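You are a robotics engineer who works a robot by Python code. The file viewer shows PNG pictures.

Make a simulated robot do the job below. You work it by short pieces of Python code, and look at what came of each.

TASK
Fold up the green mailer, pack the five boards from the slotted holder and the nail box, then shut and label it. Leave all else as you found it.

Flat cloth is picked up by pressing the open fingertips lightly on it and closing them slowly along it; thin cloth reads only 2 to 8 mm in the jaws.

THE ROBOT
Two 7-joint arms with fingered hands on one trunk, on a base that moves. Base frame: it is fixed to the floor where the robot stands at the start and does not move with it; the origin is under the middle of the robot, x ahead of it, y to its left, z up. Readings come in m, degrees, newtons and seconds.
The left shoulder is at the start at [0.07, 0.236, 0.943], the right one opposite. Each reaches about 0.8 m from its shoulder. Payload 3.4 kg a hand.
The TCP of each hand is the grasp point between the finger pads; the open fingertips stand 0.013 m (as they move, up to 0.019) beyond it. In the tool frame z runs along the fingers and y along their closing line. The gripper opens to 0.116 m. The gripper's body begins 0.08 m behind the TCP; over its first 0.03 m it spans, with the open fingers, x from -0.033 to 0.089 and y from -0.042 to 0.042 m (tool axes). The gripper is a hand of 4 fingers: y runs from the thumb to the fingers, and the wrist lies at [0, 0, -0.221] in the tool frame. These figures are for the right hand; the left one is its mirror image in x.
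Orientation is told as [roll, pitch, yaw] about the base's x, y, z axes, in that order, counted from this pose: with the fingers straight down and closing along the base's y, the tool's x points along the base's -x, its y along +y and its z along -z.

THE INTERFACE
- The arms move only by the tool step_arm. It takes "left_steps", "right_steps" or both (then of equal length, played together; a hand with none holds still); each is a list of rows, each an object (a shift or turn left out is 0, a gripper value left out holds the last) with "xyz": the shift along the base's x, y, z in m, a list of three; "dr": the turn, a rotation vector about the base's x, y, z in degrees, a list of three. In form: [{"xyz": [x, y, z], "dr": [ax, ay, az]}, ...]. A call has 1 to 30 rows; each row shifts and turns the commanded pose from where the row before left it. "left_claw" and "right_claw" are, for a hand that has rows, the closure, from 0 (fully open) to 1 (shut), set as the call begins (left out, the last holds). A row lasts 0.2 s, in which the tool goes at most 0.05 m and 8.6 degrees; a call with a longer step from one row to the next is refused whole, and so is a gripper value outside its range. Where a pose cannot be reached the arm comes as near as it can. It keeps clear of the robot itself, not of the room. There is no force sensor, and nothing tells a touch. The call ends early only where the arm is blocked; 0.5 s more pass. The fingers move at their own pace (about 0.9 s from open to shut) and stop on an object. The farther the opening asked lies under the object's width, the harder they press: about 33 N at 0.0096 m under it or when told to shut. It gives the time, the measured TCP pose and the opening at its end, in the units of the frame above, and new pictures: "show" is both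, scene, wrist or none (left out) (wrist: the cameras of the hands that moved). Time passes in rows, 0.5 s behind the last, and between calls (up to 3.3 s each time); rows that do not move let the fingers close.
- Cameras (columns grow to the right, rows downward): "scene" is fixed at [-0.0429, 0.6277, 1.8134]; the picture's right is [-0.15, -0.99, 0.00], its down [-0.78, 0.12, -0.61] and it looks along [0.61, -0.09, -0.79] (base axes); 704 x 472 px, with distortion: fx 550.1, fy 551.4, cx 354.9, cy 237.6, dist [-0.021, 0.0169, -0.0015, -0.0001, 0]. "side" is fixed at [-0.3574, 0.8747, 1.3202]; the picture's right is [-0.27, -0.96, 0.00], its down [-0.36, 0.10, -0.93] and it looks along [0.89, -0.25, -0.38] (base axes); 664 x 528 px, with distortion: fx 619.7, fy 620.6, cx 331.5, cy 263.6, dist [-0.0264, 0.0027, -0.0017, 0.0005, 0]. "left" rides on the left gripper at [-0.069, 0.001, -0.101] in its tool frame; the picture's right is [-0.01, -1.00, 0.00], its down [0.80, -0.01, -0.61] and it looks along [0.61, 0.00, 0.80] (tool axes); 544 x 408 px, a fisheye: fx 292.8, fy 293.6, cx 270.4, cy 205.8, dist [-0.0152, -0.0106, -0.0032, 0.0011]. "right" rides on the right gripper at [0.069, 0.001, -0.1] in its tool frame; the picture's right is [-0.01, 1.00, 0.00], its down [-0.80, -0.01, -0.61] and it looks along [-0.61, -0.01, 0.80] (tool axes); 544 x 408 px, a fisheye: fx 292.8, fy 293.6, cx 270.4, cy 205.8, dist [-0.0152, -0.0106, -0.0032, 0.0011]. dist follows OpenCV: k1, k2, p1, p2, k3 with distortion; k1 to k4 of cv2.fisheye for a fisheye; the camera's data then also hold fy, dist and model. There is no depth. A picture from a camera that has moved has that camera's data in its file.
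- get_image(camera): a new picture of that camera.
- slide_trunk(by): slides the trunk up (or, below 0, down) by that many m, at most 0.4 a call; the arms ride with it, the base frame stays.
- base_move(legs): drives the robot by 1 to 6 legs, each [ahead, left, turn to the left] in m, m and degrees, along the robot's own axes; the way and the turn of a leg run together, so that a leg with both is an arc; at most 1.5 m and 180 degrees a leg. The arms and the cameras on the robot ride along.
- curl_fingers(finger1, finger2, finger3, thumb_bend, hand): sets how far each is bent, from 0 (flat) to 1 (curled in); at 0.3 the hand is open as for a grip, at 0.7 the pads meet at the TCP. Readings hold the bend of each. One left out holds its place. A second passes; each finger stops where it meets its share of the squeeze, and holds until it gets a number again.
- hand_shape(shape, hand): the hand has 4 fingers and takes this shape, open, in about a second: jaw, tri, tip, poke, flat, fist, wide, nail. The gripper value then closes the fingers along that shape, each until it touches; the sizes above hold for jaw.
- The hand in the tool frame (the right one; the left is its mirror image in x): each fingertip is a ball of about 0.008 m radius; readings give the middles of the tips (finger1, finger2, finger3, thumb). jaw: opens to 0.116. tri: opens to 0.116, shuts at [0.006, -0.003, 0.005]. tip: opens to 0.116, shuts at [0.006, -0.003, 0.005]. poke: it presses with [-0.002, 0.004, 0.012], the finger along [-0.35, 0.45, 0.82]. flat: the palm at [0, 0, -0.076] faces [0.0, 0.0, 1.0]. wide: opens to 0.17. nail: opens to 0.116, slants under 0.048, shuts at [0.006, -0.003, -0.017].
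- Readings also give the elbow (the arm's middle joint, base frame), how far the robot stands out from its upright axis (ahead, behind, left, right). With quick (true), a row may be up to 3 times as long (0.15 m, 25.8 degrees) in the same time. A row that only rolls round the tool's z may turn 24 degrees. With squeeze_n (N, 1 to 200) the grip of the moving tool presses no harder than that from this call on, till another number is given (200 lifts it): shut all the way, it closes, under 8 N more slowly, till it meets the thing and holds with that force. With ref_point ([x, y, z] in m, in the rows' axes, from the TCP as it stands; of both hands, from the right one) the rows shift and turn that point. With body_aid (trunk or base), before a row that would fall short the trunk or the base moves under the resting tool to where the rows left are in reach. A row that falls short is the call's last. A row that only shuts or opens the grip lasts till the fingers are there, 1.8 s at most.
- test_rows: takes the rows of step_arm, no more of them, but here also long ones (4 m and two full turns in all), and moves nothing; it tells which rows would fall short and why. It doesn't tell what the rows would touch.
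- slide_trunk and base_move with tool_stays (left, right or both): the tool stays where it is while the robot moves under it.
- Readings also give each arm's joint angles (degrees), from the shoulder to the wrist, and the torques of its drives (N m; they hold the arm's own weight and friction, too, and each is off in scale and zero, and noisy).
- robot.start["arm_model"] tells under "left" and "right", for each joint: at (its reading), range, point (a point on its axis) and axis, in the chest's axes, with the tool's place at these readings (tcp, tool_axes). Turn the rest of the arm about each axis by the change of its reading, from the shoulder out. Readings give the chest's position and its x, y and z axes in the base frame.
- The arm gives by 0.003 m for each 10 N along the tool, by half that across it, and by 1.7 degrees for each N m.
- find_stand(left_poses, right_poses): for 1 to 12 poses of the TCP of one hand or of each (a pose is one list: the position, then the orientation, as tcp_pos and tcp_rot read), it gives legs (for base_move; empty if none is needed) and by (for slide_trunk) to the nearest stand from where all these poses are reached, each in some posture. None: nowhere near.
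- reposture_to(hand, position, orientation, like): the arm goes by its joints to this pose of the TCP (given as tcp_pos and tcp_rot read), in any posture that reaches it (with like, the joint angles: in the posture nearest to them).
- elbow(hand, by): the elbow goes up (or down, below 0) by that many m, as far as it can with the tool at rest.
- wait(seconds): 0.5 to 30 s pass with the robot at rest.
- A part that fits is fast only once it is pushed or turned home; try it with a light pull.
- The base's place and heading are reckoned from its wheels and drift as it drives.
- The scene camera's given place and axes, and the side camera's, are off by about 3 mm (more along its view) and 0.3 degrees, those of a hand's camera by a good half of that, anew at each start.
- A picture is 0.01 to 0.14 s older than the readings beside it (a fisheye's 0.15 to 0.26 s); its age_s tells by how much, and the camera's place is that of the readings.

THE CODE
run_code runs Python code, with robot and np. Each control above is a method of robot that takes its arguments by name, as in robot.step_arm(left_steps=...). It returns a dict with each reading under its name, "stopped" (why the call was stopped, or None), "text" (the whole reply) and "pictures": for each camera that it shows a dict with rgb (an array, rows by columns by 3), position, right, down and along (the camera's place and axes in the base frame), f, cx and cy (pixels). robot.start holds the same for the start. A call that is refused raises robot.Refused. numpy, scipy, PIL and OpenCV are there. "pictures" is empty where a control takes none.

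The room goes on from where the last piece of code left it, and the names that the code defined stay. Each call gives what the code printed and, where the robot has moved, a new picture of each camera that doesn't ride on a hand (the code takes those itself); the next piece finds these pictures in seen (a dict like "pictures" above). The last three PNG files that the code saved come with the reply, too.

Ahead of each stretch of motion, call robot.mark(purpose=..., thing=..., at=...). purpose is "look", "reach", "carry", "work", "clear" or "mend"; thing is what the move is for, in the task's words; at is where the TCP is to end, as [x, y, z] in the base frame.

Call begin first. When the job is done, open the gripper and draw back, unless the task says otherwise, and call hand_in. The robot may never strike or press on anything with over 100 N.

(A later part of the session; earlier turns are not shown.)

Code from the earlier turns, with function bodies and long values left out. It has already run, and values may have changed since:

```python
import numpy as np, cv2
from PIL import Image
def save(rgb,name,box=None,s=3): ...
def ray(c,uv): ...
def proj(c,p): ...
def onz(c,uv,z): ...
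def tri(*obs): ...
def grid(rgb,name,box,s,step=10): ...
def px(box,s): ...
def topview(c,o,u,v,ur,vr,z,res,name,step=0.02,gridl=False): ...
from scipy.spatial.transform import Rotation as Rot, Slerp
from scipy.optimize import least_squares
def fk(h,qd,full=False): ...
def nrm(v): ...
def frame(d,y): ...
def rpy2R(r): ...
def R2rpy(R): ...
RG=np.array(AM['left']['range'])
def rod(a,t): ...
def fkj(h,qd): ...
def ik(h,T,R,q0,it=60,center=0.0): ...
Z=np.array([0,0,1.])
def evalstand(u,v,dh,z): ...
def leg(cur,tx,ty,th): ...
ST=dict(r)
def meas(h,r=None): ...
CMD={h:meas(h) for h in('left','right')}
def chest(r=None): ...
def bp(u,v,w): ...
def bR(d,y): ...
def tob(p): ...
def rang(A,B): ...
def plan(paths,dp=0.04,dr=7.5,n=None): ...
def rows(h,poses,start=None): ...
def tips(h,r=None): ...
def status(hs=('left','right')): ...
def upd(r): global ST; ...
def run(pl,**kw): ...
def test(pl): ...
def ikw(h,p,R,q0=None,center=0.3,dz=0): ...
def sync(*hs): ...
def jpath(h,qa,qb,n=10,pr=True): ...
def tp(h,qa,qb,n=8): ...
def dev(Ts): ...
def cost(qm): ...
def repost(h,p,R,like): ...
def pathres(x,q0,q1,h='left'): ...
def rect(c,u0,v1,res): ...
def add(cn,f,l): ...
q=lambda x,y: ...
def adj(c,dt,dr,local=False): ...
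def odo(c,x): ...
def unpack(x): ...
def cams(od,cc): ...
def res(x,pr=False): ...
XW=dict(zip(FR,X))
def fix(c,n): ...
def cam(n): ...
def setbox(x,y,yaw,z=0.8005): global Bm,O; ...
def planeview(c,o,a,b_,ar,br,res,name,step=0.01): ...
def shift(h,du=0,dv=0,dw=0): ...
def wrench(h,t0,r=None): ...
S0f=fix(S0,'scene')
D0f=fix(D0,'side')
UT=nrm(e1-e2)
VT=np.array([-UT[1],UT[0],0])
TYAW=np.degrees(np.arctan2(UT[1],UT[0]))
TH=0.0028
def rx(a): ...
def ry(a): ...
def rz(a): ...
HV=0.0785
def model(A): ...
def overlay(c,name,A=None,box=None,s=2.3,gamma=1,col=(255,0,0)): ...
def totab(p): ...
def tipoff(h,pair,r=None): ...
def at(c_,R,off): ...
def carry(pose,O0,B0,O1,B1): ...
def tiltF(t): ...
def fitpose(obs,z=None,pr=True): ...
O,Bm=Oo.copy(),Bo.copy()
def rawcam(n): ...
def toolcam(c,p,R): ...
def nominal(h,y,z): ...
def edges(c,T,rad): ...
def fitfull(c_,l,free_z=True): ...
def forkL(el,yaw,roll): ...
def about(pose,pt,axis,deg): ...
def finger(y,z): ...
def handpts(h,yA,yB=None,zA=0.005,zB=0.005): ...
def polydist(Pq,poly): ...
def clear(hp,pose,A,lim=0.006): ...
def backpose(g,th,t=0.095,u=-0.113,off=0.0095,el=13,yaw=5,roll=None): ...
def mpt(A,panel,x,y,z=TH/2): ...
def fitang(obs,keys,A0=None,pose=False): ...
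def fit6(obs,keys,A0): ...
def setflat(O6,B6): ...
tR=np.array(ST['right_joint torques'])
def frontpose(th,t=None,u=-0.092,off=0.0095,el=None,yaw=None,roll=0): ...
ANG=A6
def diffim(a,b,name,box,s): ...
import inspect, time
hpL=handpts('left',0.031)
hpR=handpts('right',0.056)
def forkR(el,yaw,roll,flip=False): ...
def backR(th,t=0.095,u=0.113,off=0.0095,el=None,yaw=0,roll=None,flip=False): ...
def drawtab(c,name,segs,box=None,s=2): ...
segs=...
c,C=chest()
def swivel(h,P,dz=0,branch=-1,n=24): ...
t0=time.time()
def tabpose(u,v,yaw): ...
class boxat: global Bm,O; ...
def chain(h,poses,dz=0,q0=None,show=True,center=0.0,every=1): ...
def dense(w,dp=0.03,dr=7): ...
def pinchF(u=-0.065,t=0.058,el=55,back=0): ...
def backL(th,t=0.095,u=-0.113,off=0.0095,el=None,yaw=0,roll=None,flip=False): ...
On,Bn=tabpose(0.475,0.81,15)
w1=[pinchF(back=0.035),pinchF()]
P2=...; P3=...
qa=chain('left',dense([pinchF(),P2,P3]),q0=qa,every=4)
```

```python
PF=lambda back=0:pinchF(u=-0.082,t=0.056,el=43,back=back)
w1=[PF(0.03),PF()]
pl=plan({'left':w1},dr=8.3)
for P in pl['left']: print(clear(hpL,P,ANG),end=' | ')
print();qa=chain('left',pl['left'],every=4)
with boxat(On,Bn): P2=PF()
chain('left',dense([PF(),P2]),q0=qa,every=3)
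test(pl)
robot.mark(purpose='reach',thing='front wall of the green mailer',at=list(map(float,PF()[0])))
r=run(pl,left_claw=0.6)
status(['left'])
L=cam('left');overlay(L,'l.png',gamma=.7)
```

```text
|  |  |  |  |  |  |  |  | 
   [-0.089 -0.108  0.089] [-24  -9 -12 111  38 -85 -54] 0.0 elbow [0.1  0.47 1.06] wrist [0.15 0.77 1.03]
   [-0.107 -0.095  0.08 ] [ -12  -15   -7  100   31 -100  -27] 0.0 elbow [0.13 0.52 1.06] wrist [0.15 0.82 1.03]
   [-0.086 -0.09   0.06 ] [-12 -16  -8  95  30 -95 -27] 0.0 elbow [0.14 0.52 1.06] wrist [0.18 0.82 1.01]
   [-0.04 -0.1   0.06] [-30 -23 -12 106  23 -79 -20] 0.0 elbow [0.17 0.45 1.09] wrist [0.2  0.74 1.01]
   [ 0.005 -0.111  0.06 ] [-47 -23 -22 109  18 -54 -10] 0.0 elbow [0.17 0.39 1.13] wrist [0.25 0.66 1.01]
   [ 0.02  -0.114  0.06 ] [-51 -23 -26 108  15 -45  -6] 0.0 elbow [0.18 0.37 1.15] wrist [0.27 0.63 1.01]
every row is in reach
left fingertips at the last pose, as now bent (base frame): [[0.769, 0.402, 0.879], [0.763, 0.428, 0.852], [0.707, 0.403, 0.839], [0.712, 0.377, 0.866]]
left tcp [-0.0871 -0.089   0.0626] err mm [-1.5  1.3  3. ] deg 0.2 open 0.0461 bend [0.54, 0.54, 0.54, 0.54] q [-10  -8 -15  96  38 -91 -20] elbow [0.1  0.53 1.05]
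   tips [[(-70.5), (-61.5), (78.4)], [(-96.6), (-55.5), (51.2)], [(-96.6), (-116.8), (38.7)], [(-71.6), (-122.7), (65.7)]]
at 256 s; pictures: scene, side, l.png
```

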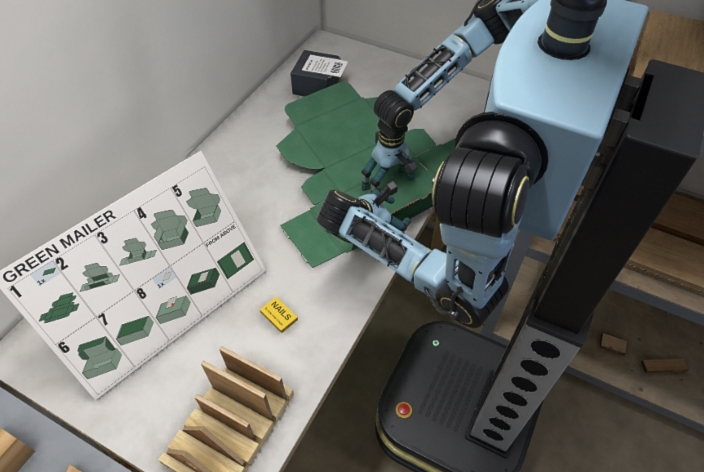

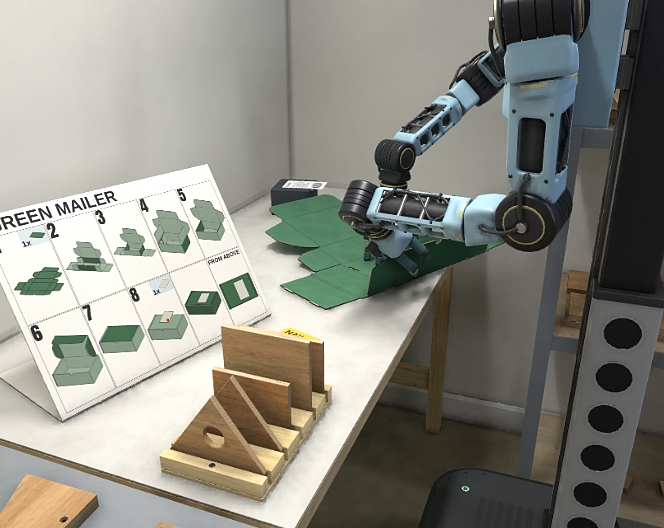

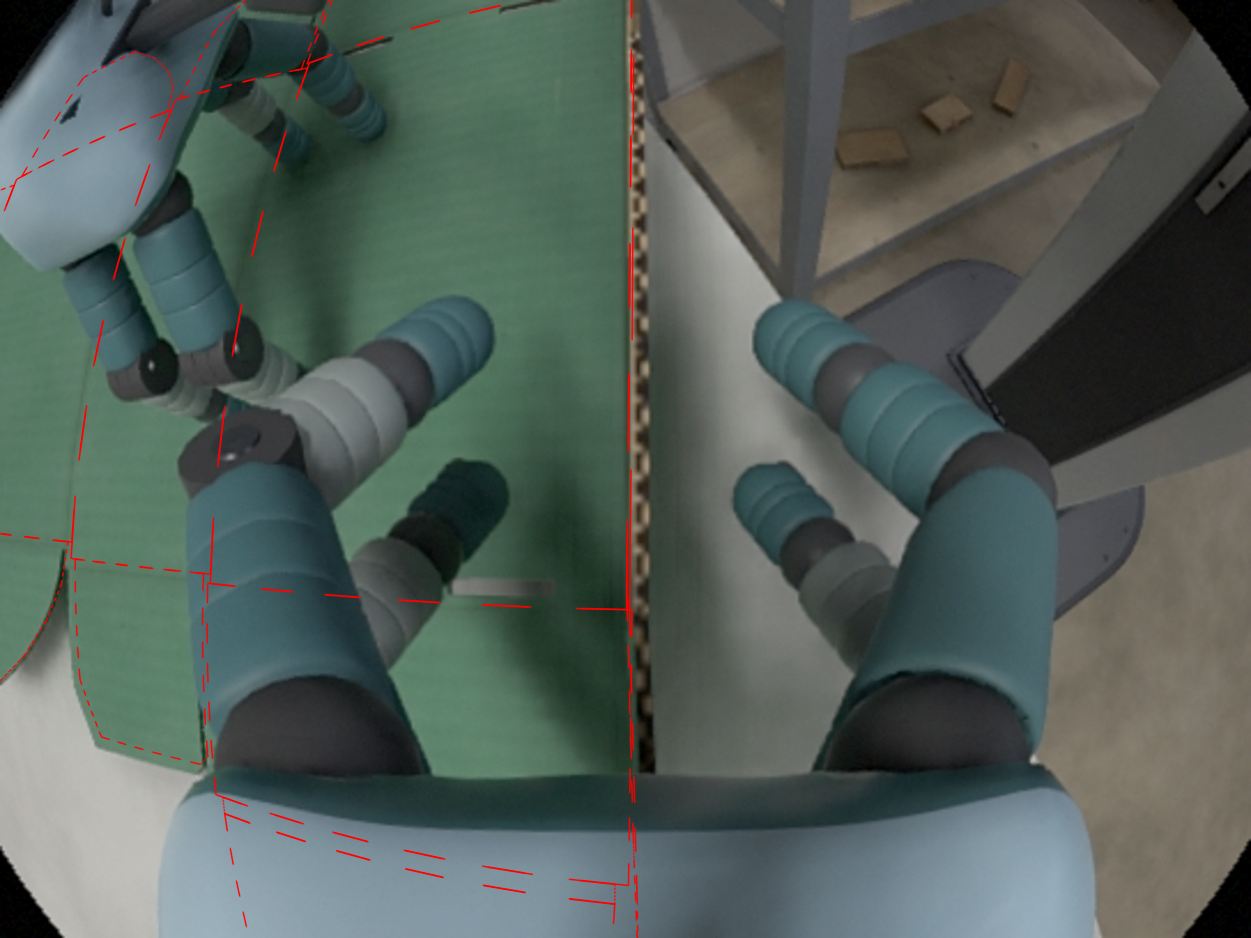

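```python
robot.mark(purpose='work',thing='front wall of the green mailer',at=list(map(float,CMD['left'][0])))
r=upd(robot.step_arm(left_steps=[{'xyz':[0,0,0]}],left_claw=1.0,squeeze_n=20))
print(ST['left_opening'])
O0,B0=O.copy(),Bm.copy();y0=np.degrees(np.arctan2(Bm[1,0],Bm[0,0]));y1=np.degrees(np.arctan2(Bn[1,0],Bn[0,0]))
Rup=shift('right',dw=0.03);PL=CMD['left']
pl={'left':[PL],'right':[Rup]}
for f in np.linspace(0,1,10)[1:]:
    f=0.5*f+0.5*(1-np.cos(np.pi*f))/2;o=O0+(On-O0)*f;b=rz(y0+(y1-y0)*f)
    pl['left'].append(carry(PL,O0,B0,o,b));pl['right'].append(carry(Rup,O0,B0,o,b))
chain('right',pl['right'],every=3,center=0.01);test(pl)
if 0.0<ST['left_opening']<0.006 or True:
    robot.mark(purpose='carry',thing='green mailer',at=list(map(float,pl['left'][-1][0])))
    r=run(pl);O,Bm=On,Bn
status()
L=cam('left');overlay(L,'l.png',gamma=.7);R_=cam('right');overlay(R_,'r.png');overlay(cam('scene'),'s.png',box=(220,40,500,320),s=4)
```

```text
0.0
   [-0.003  0.04   0.036] [ 50  47 -92 104  54 -68  -5] 0.0 elbow [0.71 0.71 1.19] wrist [0.47 0.85 1.06]
   [-0.005  0.041  0.036] [ 52  46 -94 104  55 -67 -21] 0.0 elbow [0.71 0.72 1.19] wrist [0.47 0.85 1.06]
   [-0.006  0.039  0.036] [ 54  46 -96 104  55 -66 -36] 0.0 elbow [0.71 0.72 1.19] wrist [0.46 0.85 1.06]
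   [-0.007  0.038  0.036] [ 54  46 -97 104  55 -66 -38] 0.0 elbow [0.7  0.72 1.2 ] wrist [0.46 0.85 1.06]
every row is in reach
left fingertips at the last pose, as now bent (base frame): [[0.774, 0.295, 0.874], [0.753, 0.31, 0.846], [0.748, 0.298, 0.844], [0.768, 0.284, 0.871]]
right fingertips at the last pose, as now bent (base frame): [[0.826, 0.39, 0.832], [0.841, 0.425, 0.833], [0.946, 0.382, 0.832], [0.932, 0.347, 0.832]]
left tcp [-0.0855 -0.089   0.0612] err mm [0.2 1.3 1.6] deg 0.3 open 0.0 bend [0.71, 0.71, 0.7, 0.71] q [-41  -5 -37 109  10 -41  22] elbow [0.1  0.39 1.1 ]
   tips [[(-68.8), (-86.6), (73.0)], [(-95.6), (-80.2), (45.0)], [(-95.3), (-93.6), (43.1)], [(-70.1), (-98.9), (70.5)]]
right tcp [0.0002 0.04   0.0374] err mm [1.5 0.9 0.9] deg 0.5 open 0.1007 bend [0.36, 0.36, 0.36, 0.35] q [ 55  47 -98 105  56 -66 -37] elbow [0.71 0.72 1.2 ]
   tips [[(-56.1), (20.5), (32.0)], [(-58.8), (59.2), (32.8)], [(56.6), (59.3), (32.6)], [(57.6), (22.4), (32.2)]]
at 261 s; pictures: scene, side, l.png, r.png, s.png
```

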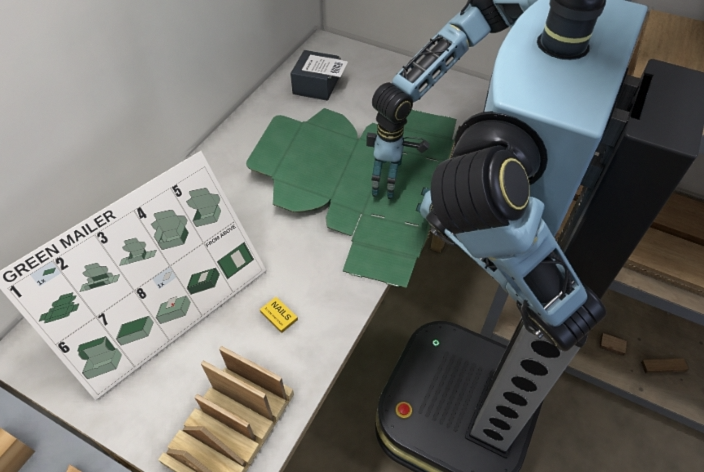

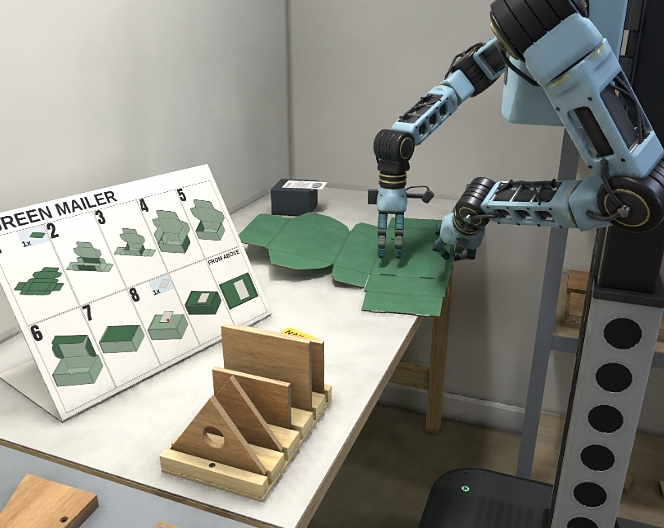

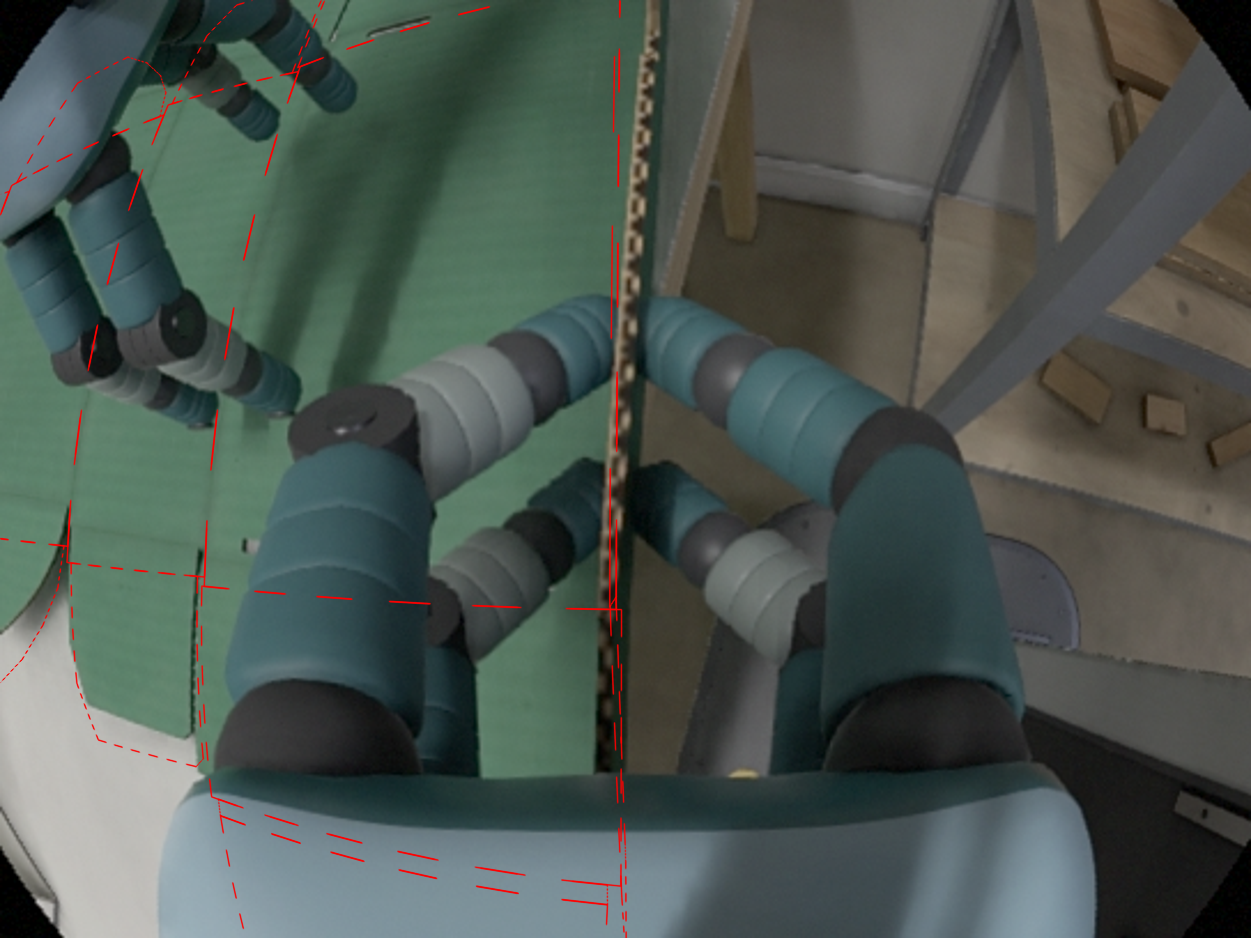

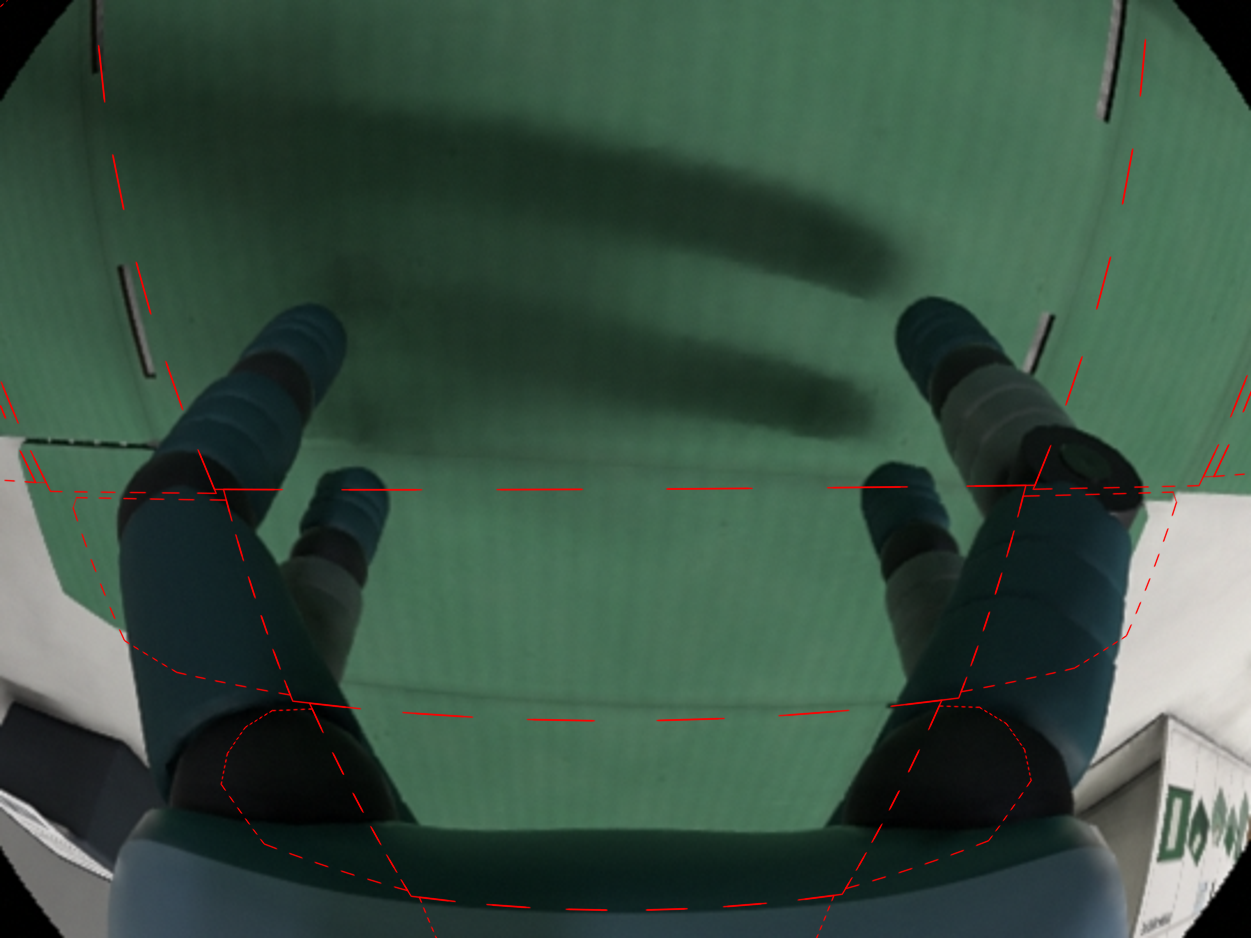

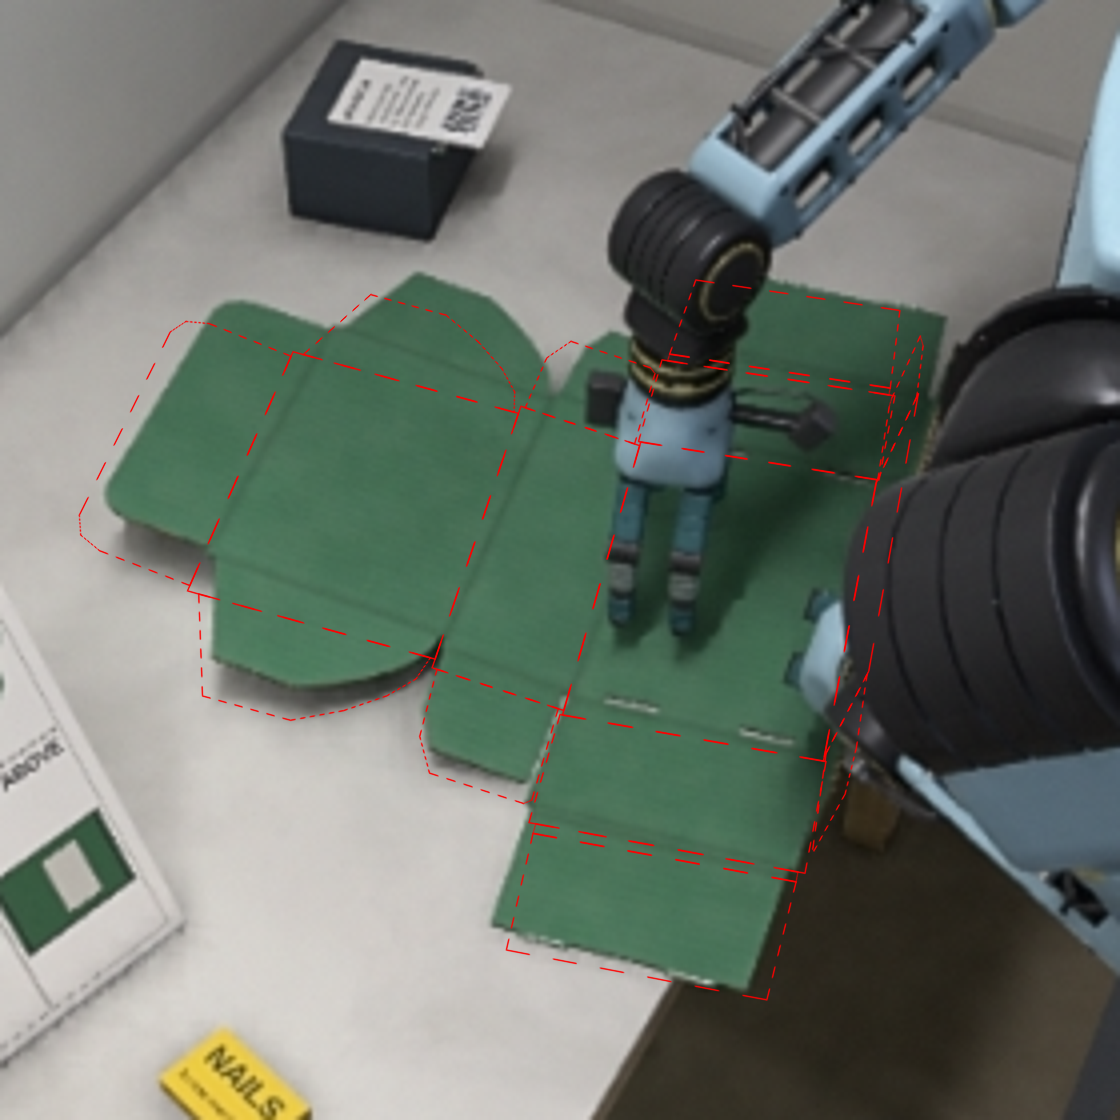

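```python
S=cam('scene');s4=px((220,40),4)
obs=[(R_,q(97,72),'base',(0.114,-0.025)),(R_,q(124,266),'base',(0.114,0.025)),(R_,q(151,376),'base',(0.114,0.058)),(R_,q(1104,120),'base',(-0.114,-0.025)),(R_,q(1047,314),'base',(-0.114,0.025)),
(S,s4(492,925),'iL',(-0.2905,0.0725)),(S,s4(748,988),'iL',(-0.2905,-0.0725)),(S,s4(945,318),'iR',(0.2905,-0.0725)),(S,s4(430,752),'eBL',(-0.191,0.143)),(S,s4(213,657),'dL',(-0.182,0.282)),(S,s4(418,272),'dR',(0.182,0.282))]
A,dx=fitang(obs,['B','lid'],pose=True)
def apply(dx):
    global O,Bm
    O=O+Bm@np.array([dx[0],dx[1],0])/1000;Bm=Bm@rz(dx[2]);print('box at',totab(O).round(4),round(np.degrees(np.arctan2(Bm[1,0],Bm[0,0]))-TYAW,1))
apply(dx)
overlay(R_,'r.png');overlay(S,'s.png',box=(220,40,500,320),s=4);D=cam('side');overlay(D,'d.png',box=(230,170,510,330),s=5)
```

```text
{'B': np.float64(6.4), 'lid': np.float64(6.5)} [ 8.3 -9.4 -4.4] res [ 1.7  0.9  0.6 -1.4  1.  -0.2 -2.6  0.3 -0.1 -1.5 -0.5 -0.3 -1.   0.4 -0.1 -0.7 -0.4  0.1 -0.1 -0.2 -0.5  0.1]
box at [0.4854 0.803  0.8005] 10.6
at 261 s; pictures: r.png, s.png, d.png
```

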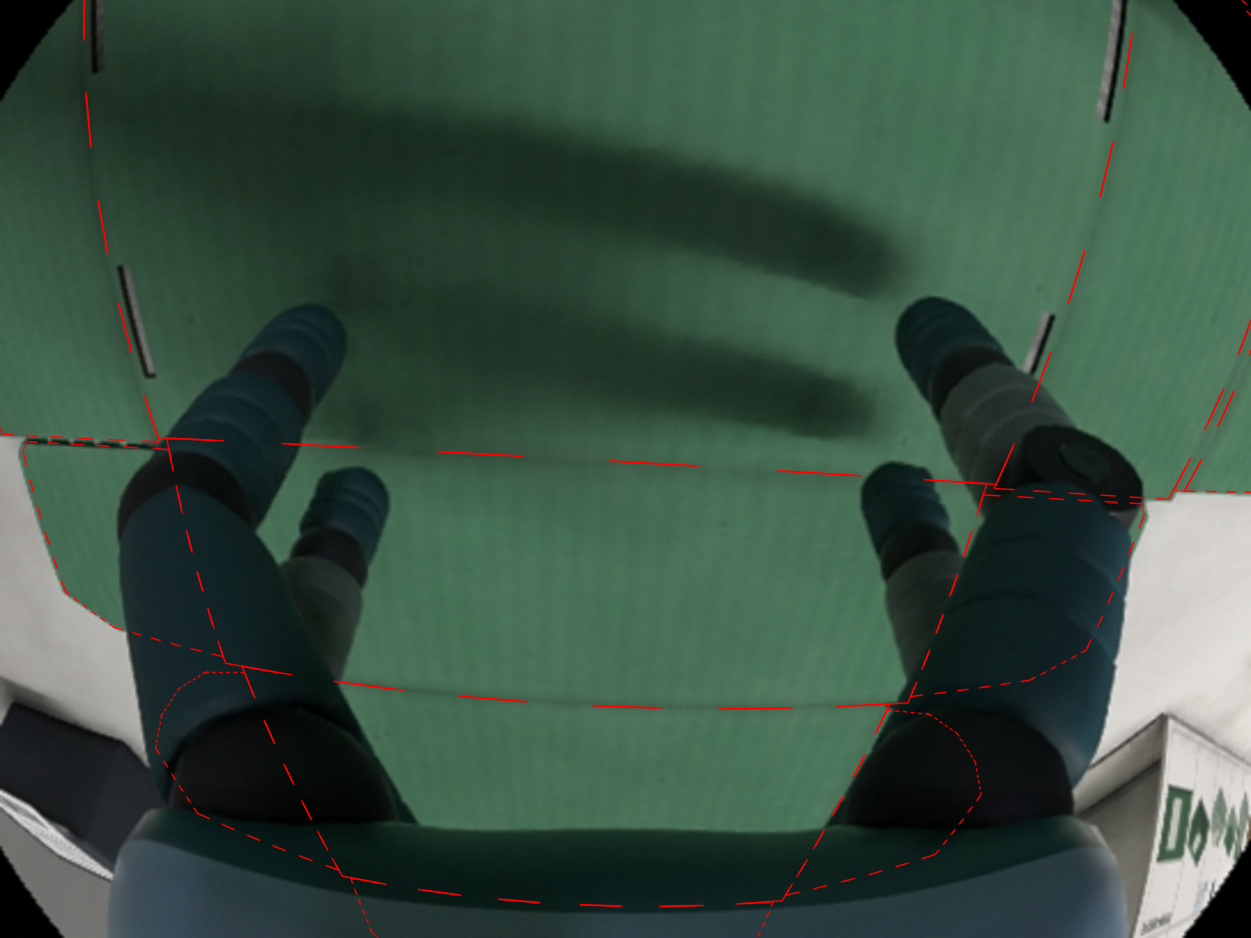

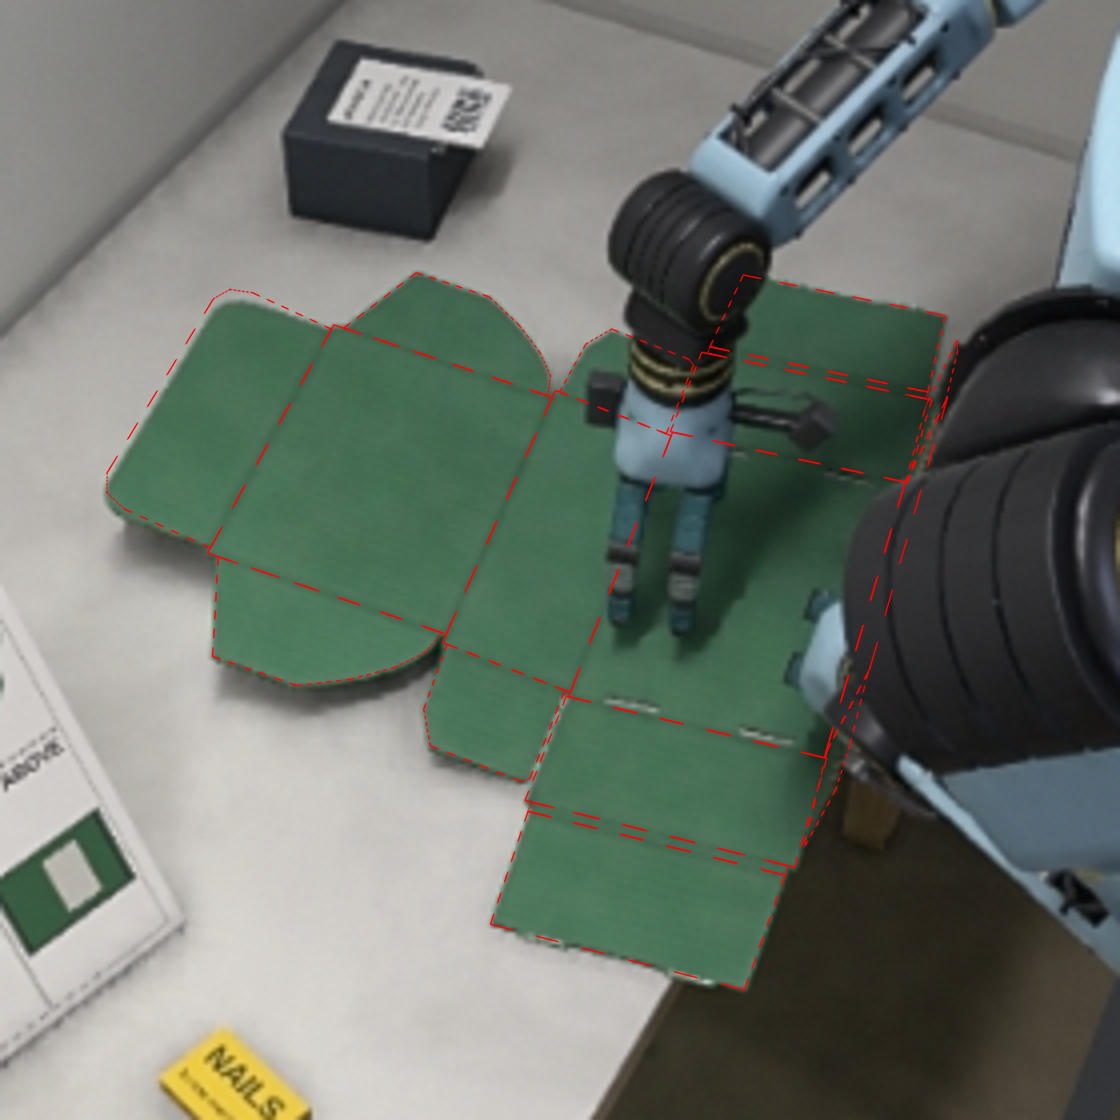

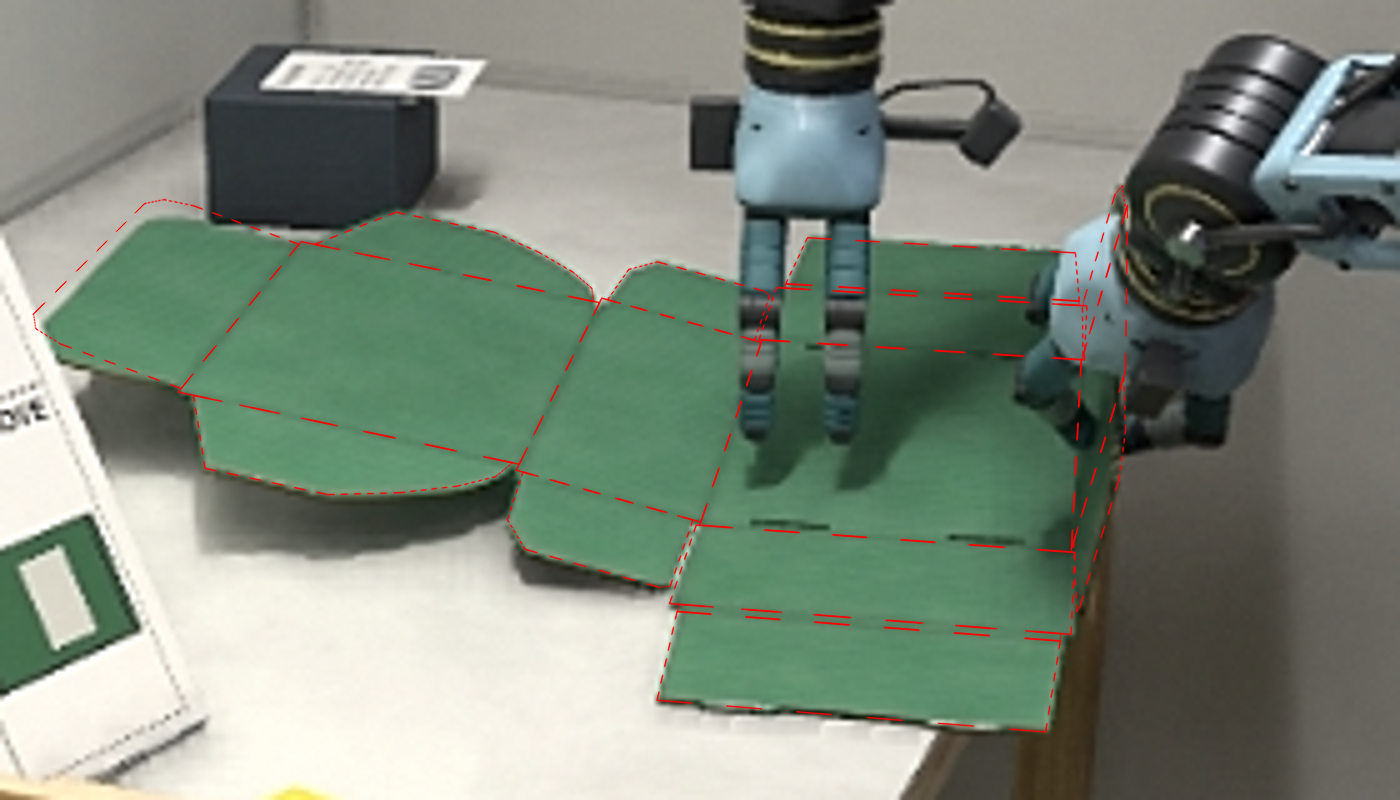

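```python
ANG.update(B=8,lid=4,tuck=0)
def holdpose(h,u,v,tilt=0,w=0.0108):
    """open jaw pressing the floor; (u,v) is the middle of the lowest tips"""
    d=(0,np.sin(np.radians(tilt)),-np.cos(np.radians(tilt)));R=bR(d,(-1 if h=='right' else 1,0,0));s=1 if h=='right' else -1
    return at((u,v,w),R,np.array([s*0.019 if tilt else 0,0,0.005]))
for tilt,v in ((0,-0.04),(8,-0.052),(12,-0.048)):
    P=holdpose('right',0.02,v,tilt);print(tilt,clear(hpR,P,ANG,0.01));
    for B in (110,120,133):
        for lid in range(0,-60,-3):
            s=clear(hpR,P,dict(ANG,B=B,lid=lid),0.0)
            if not any(k in s for k in('lid/','tuck/','B/')):break
        print('   B',B,'lid',lid)
    chain('right',plan({'right':[P]})['right'],every=10,center=0.01)
def forkpose(u,t,w,el,yaw=4,roll=4):
    return at((u,HV+t,w),forkL(el,yaw,roll+180),np.array([0.019,0.031,0.005]))
pre=forkpose(-0.205,0.138,0.018,25)
P3=(CMD['left'][0]-CMD['left'][1][:,2]*0.05,CMD['left'][1])
mid=at((-0.19,0.03,0.11),forkL(36,0,-135),np.zeros(3))
pl=plan({'left':[P3,mid,pre]},dr=8.3)
print([clear(hpL,P,ANG) for P in pl['left']]);chain('left',pl['left'],every=3,center=0.01);test(pl)
print([totab(pre[0]+pre[1]@np.array(x)).round(3) for x in ((-.072,0,-.103),(0,0,-.221))])
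for k in XW: print(k,totab(XW[k]).round(3),end='; ')
```

```text
0 base/f1tip 0, table/f1tip 4
   B 110 lid -9
   B 120 lid -24
   B 133 lid -42
   [ 0.02  -0.04   0.016] [  47   59 -102  116   44  -61  -28] 0.0 elbow [0.75 0.67 1.21] wrist [0.51 0.77 1.04]
8 base/f1tip 0, table/f1tip 4
   B 110 lid -3
   B 120 lid -18
   B 133 lid -36
   [ 0.02  -0.034  0.018] [  45   62 -102  120   31  -57  -21] 0.0 elbow [0.76 0.66 1.21] wrist [0.52 0.74 1.04]
12 base/f1tip 0, table/f1tip 4
   B 110 lid 0
   B 120 lid -12
   B 133 lid -30
   [ 0.02 -0.03  0.02] [  43   63 -103  121   24  -56  -18] 0.0 elbow [0.76 0.65 1.21] wrist [0.52 0.73 1.04]
['', '', 'eFL/f3tip -6', '', '', '', '', '', '', '', '', '', '']
   [-0.142 -0.062  0.098] [-40   3 -31 122  22 -53  34] 0.0 elbow [0.06 0.39 1.1 ] wrist [0.2  0.66 1.05]
   [-0.173 -0.002  0.106] [-30   3 -19 119  40 -67  51] 0.0 elbow [0.05 0.44 1.07] wrist [0.15 0.73 1.04]
   [-0.192  0.082  0.094] [-14   2  -9 103  55 -73  66] 0.0 elbow [0.05 0.51 1.05] wrist [0.1  0.81 1.02]
   [-0.196  0.196  0.061] [  9   0  -2  68  67 -71  73] 0.0 elbow [0.06 0.63 1.06] wrist [0.06 0.91 0.96]
   [-0.197  0.234  0.049] [ 20   0   0  50  70 -69  73] 0.0 elbow [0.06 0.67 1.07] wrist [0.05 0.95 0.94]
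every row is in reach
left fingertips at the last pose, as now bent (base frame): [[0.816, 0.652, 0.847], [0.801, 0.617, 0.844], [0.805, 0.615, 0.857], [0.821, 0.648, 0.859]]
[array([0.142, 1.043, 0.898]), array([0.055, 0.946, 0.943])]
label1 [0.758 1.237 0.878]; label2 [0.782 1.125 0.877]; label3 [0.71  1.111 0.875]; label4 [0.69  1.225 0.874]; disp_bl [0.665 1.246 0.802]; disp_br [0.685 1.141 0.803]; disp_tl [0.665 1.246 0.873]; disp_tr [0.69  1.142 0.873]; b1_r [-0.127  0.771  0.905]; b2_l [-0.173  0.901  0.928]; b2_r [-0.172  0.772  0.927]; b3_l [-0.218  0.89   0.889]; b3_r [-0.217  0.781  0.889]; b4_top [-0.262  0.836  0.916]; b5_top [-0.305  0.839  0.911]; hold_corner [-0.324  0.906  0.824]; nail_far [0.057 0.91  0.812]; tablecorner [0.997 0.717 0.799]; sheet_top [0.15  1.112 1.065]; sheet_corner [0.105 0.968 0.803];
at 261 s; pictures: scene, side
```

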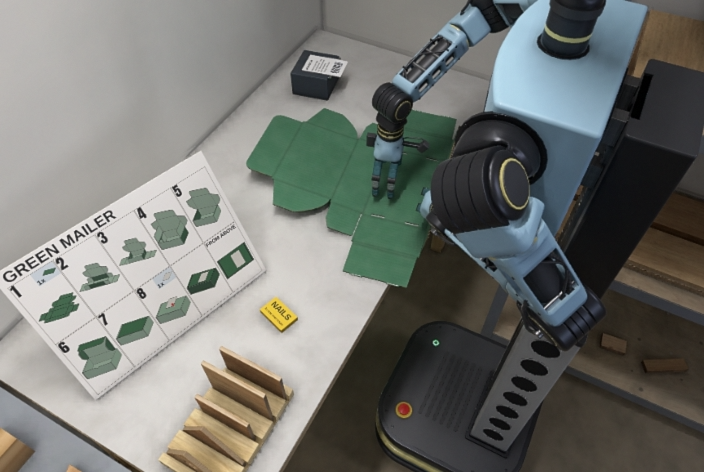

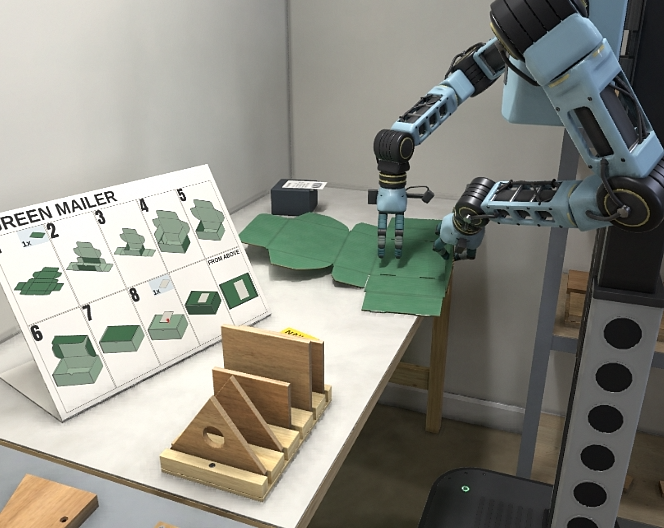

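```python
tw=lambda u,v,z:u*UT+v*VT+z*Z
SBR,STR=XW['sheet_corner'],XW['sheet_top'];SBL=tw(-0.296,1.094,0.803);SHEET=np.array([SBR,STR,STR+SBL-SBR,SBL])
def room(hp,pose):
    nm,Pq,rad=hp;Pw=Pq@pose[1].T+pose[0];d=polydist(Pw,SHEET)-rad;i=d.argmin();return 'sheet/%s %.0f'%(nm[i],d[i]*1000)
drawtab(D0f,'a.png',[(totab(a),totab(b)) for a,b in zip(SHEET,np.roll(SHEET,-1,0))],box=(0,140,340,440),s=3)
pre=forkpose(-0.192,0.118,0.02,27,yaw=7)
P3=(CMD['left'][0]-CMD['left'][1][:,2]*0.035+0.02*Z,CMD['left'][1])
mid=at((-0.16,0.02,0.125),forkL(36,4,-135),np.zeros(3))
pre0=forkpose(-0.187,0.112,0.06,30,yaw=8,roll=9)
plL=plan({'left':[P3,mid,pre0,pre]},dr=8.3)
for P in plL['left']: print(tob(P[0]),clear(hpL,P,ANG,0.01),room(hpL,P))
chain('left',plL['left'],every=3,center=0.01)
```

```text
[-0.1068 -0.093   0.093 ]  sheet/f2dist 348
[-0.1176 -0.0826  0.1053] F/f3tip 9, eFL/f3tip 9 sheet/f2dist 336
[-0.1246 -0.0657  0.1085] F/f3tip 5, eFL/f3tip 3 sheet/f2dist 317
[-0.1316 -0.0487  0.1118]  sheet/f2dist 300
[-0.1386 -0.0317  0.1151]  sheet/f2dist 284
[-0.1456 -0.0148  0.1183]  sheet/f2dist 268
[-0.1526  0.0022  0.1216]  sheet/f1dist 249
[-0.1596  0.0192  0.1248]  sheet/f1dist 231
[-0.1632  0.0563  0.1185]  sheet/f1dist 197
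[-0.1666  0.0945  0.1116]  sheet/cam 160
[-0.1701  0.1327  0.1048]  sheet/cam 115
[-0.1735  0.1709  0.0979]  sheet/cam 73
[-0.1771  0.2066  0.0886]  sheet/cam 35
[-0.1839  0.2144  0.051 ] dL/f1tip 5 sheet/cam 19
   [-0.125 -0.066  0.109] [-41   0 -33 122  17 -53  35] 0.0 elbow [0.07 0.39 1.1 ] wrist [0.22 0.65 1.06]
   [-0.146 -0.015  0.118] [-33  -1 -24 122  31 -64  53] 0.0 elbow [0.08 0.43 1.08] wrist [0.18 0.71 1.06]
   [-0.163  0.056  0.118] [-20  -3 -14 113  44 -71  71] 0.0 elbow [0.08 0.48 1.06] wrist [0.14 0.78 1.04]
   [-0.173  0.171  0.098] [  0  -3  -5  88  54 -70  85] 0.0 elbow [0.07 0.58 1.05] wrist [0.1  0.88 1.01]
   [-0.184  0.214  0.051] [ 12  -2  -1  63  65 -66  80] 0.0 elbow [0.07 0.64 1.06] wrist [0.08 0.92 0.95]
at 261 s; pictures: a.png
```

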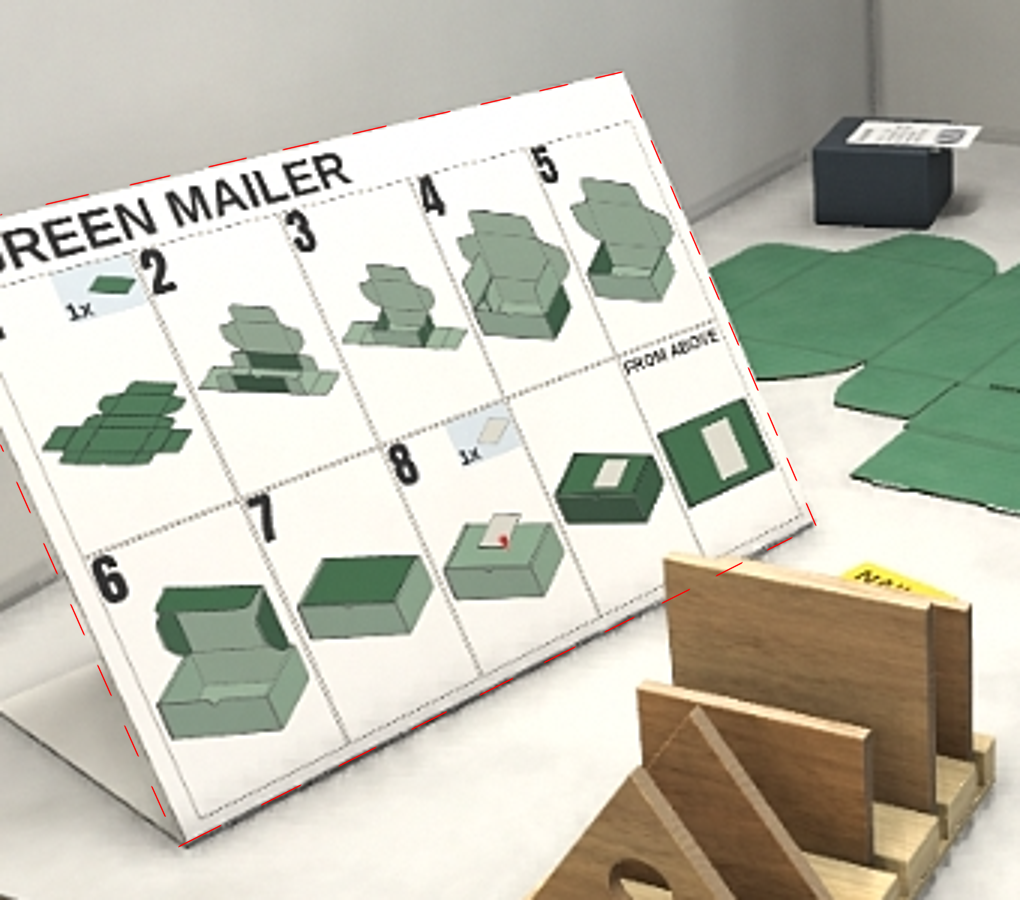

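```python
pre=forkpose(-0.192,0.116,0.032,27,yaw=7)
P3=(CMD['left'][0]-CMD['left'][1][:,2]*0.035+0.03*Z,CMD['left'][1])
plL=[CMD['left']]+plan({'left':[P3,mid,pre0,pre]},dr=8.3)['left']
HR=holdpose('right',0.02,-0.04,10,w=0.0095-0.009);HR0=holdpose('right',0.02,-0.04,10,w=0.018)
plR=plan({'right':[HR0]},n=6)['right']+dense([HR0,HR],dp=0.005);plR=[CMD['right']]*2+plR;plR+= [HR]*(len(plL)-len(plR))
print(len(plL),len(plR))
robot.mark(purpose='reach',thing='back wall of the green mailer',at=list(map(float,pre[0])))
r=run({'left':plL,'right':plR},left_claw=0.6,squeeze_n=200)
status();print(wrench('right',tR))
L=cam('left');overlay(L,'l.png',gamma=.8);R_=cam('right');overlay(R_,'r.png');D=cam('side');overlay(D,'d.png',box=(230,170,510,330),s=5)
```

```text
15 15
left tcp [-0.1821  0.2124  0.0678] err mm [ 1.8 -0.   4.8] deg 0.2 open 0.0474 bend [0.54, 0.54, 0.54, 0.53] q [ 10  -8   6  68  57 -72  82] elbow [0.09 0.63 1.06]
   tips [[(-194.1), (232.5), (39.4)], [(-191.0), (194.6), (36.8)], [(-161.6), (193.5), (93.4)], [(-166.4), (229.8), (94.5)]]
right tcp [ 0.0197 -0.021   0.0165] err mm [-0.3  1.1  7.8] deg 0.2 open 0.099 bend [0.36, 0.36, 0.36, 0.36] q [  45   62 -102  119   30  -56  -21] elbow [0.75 0.66 1.21]
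   tips [[(-37.2), (-39.0), (8.8)], [(-39.0), (-0.9), (14.9)], [(76.4), (-1.7), (15.2)], [(77.3), (-39.7), (9.3)]]
[ -2.5  -6.8 -24.9]
at 266 s; pictures: scene, side, l.png, r.png, d.png
```

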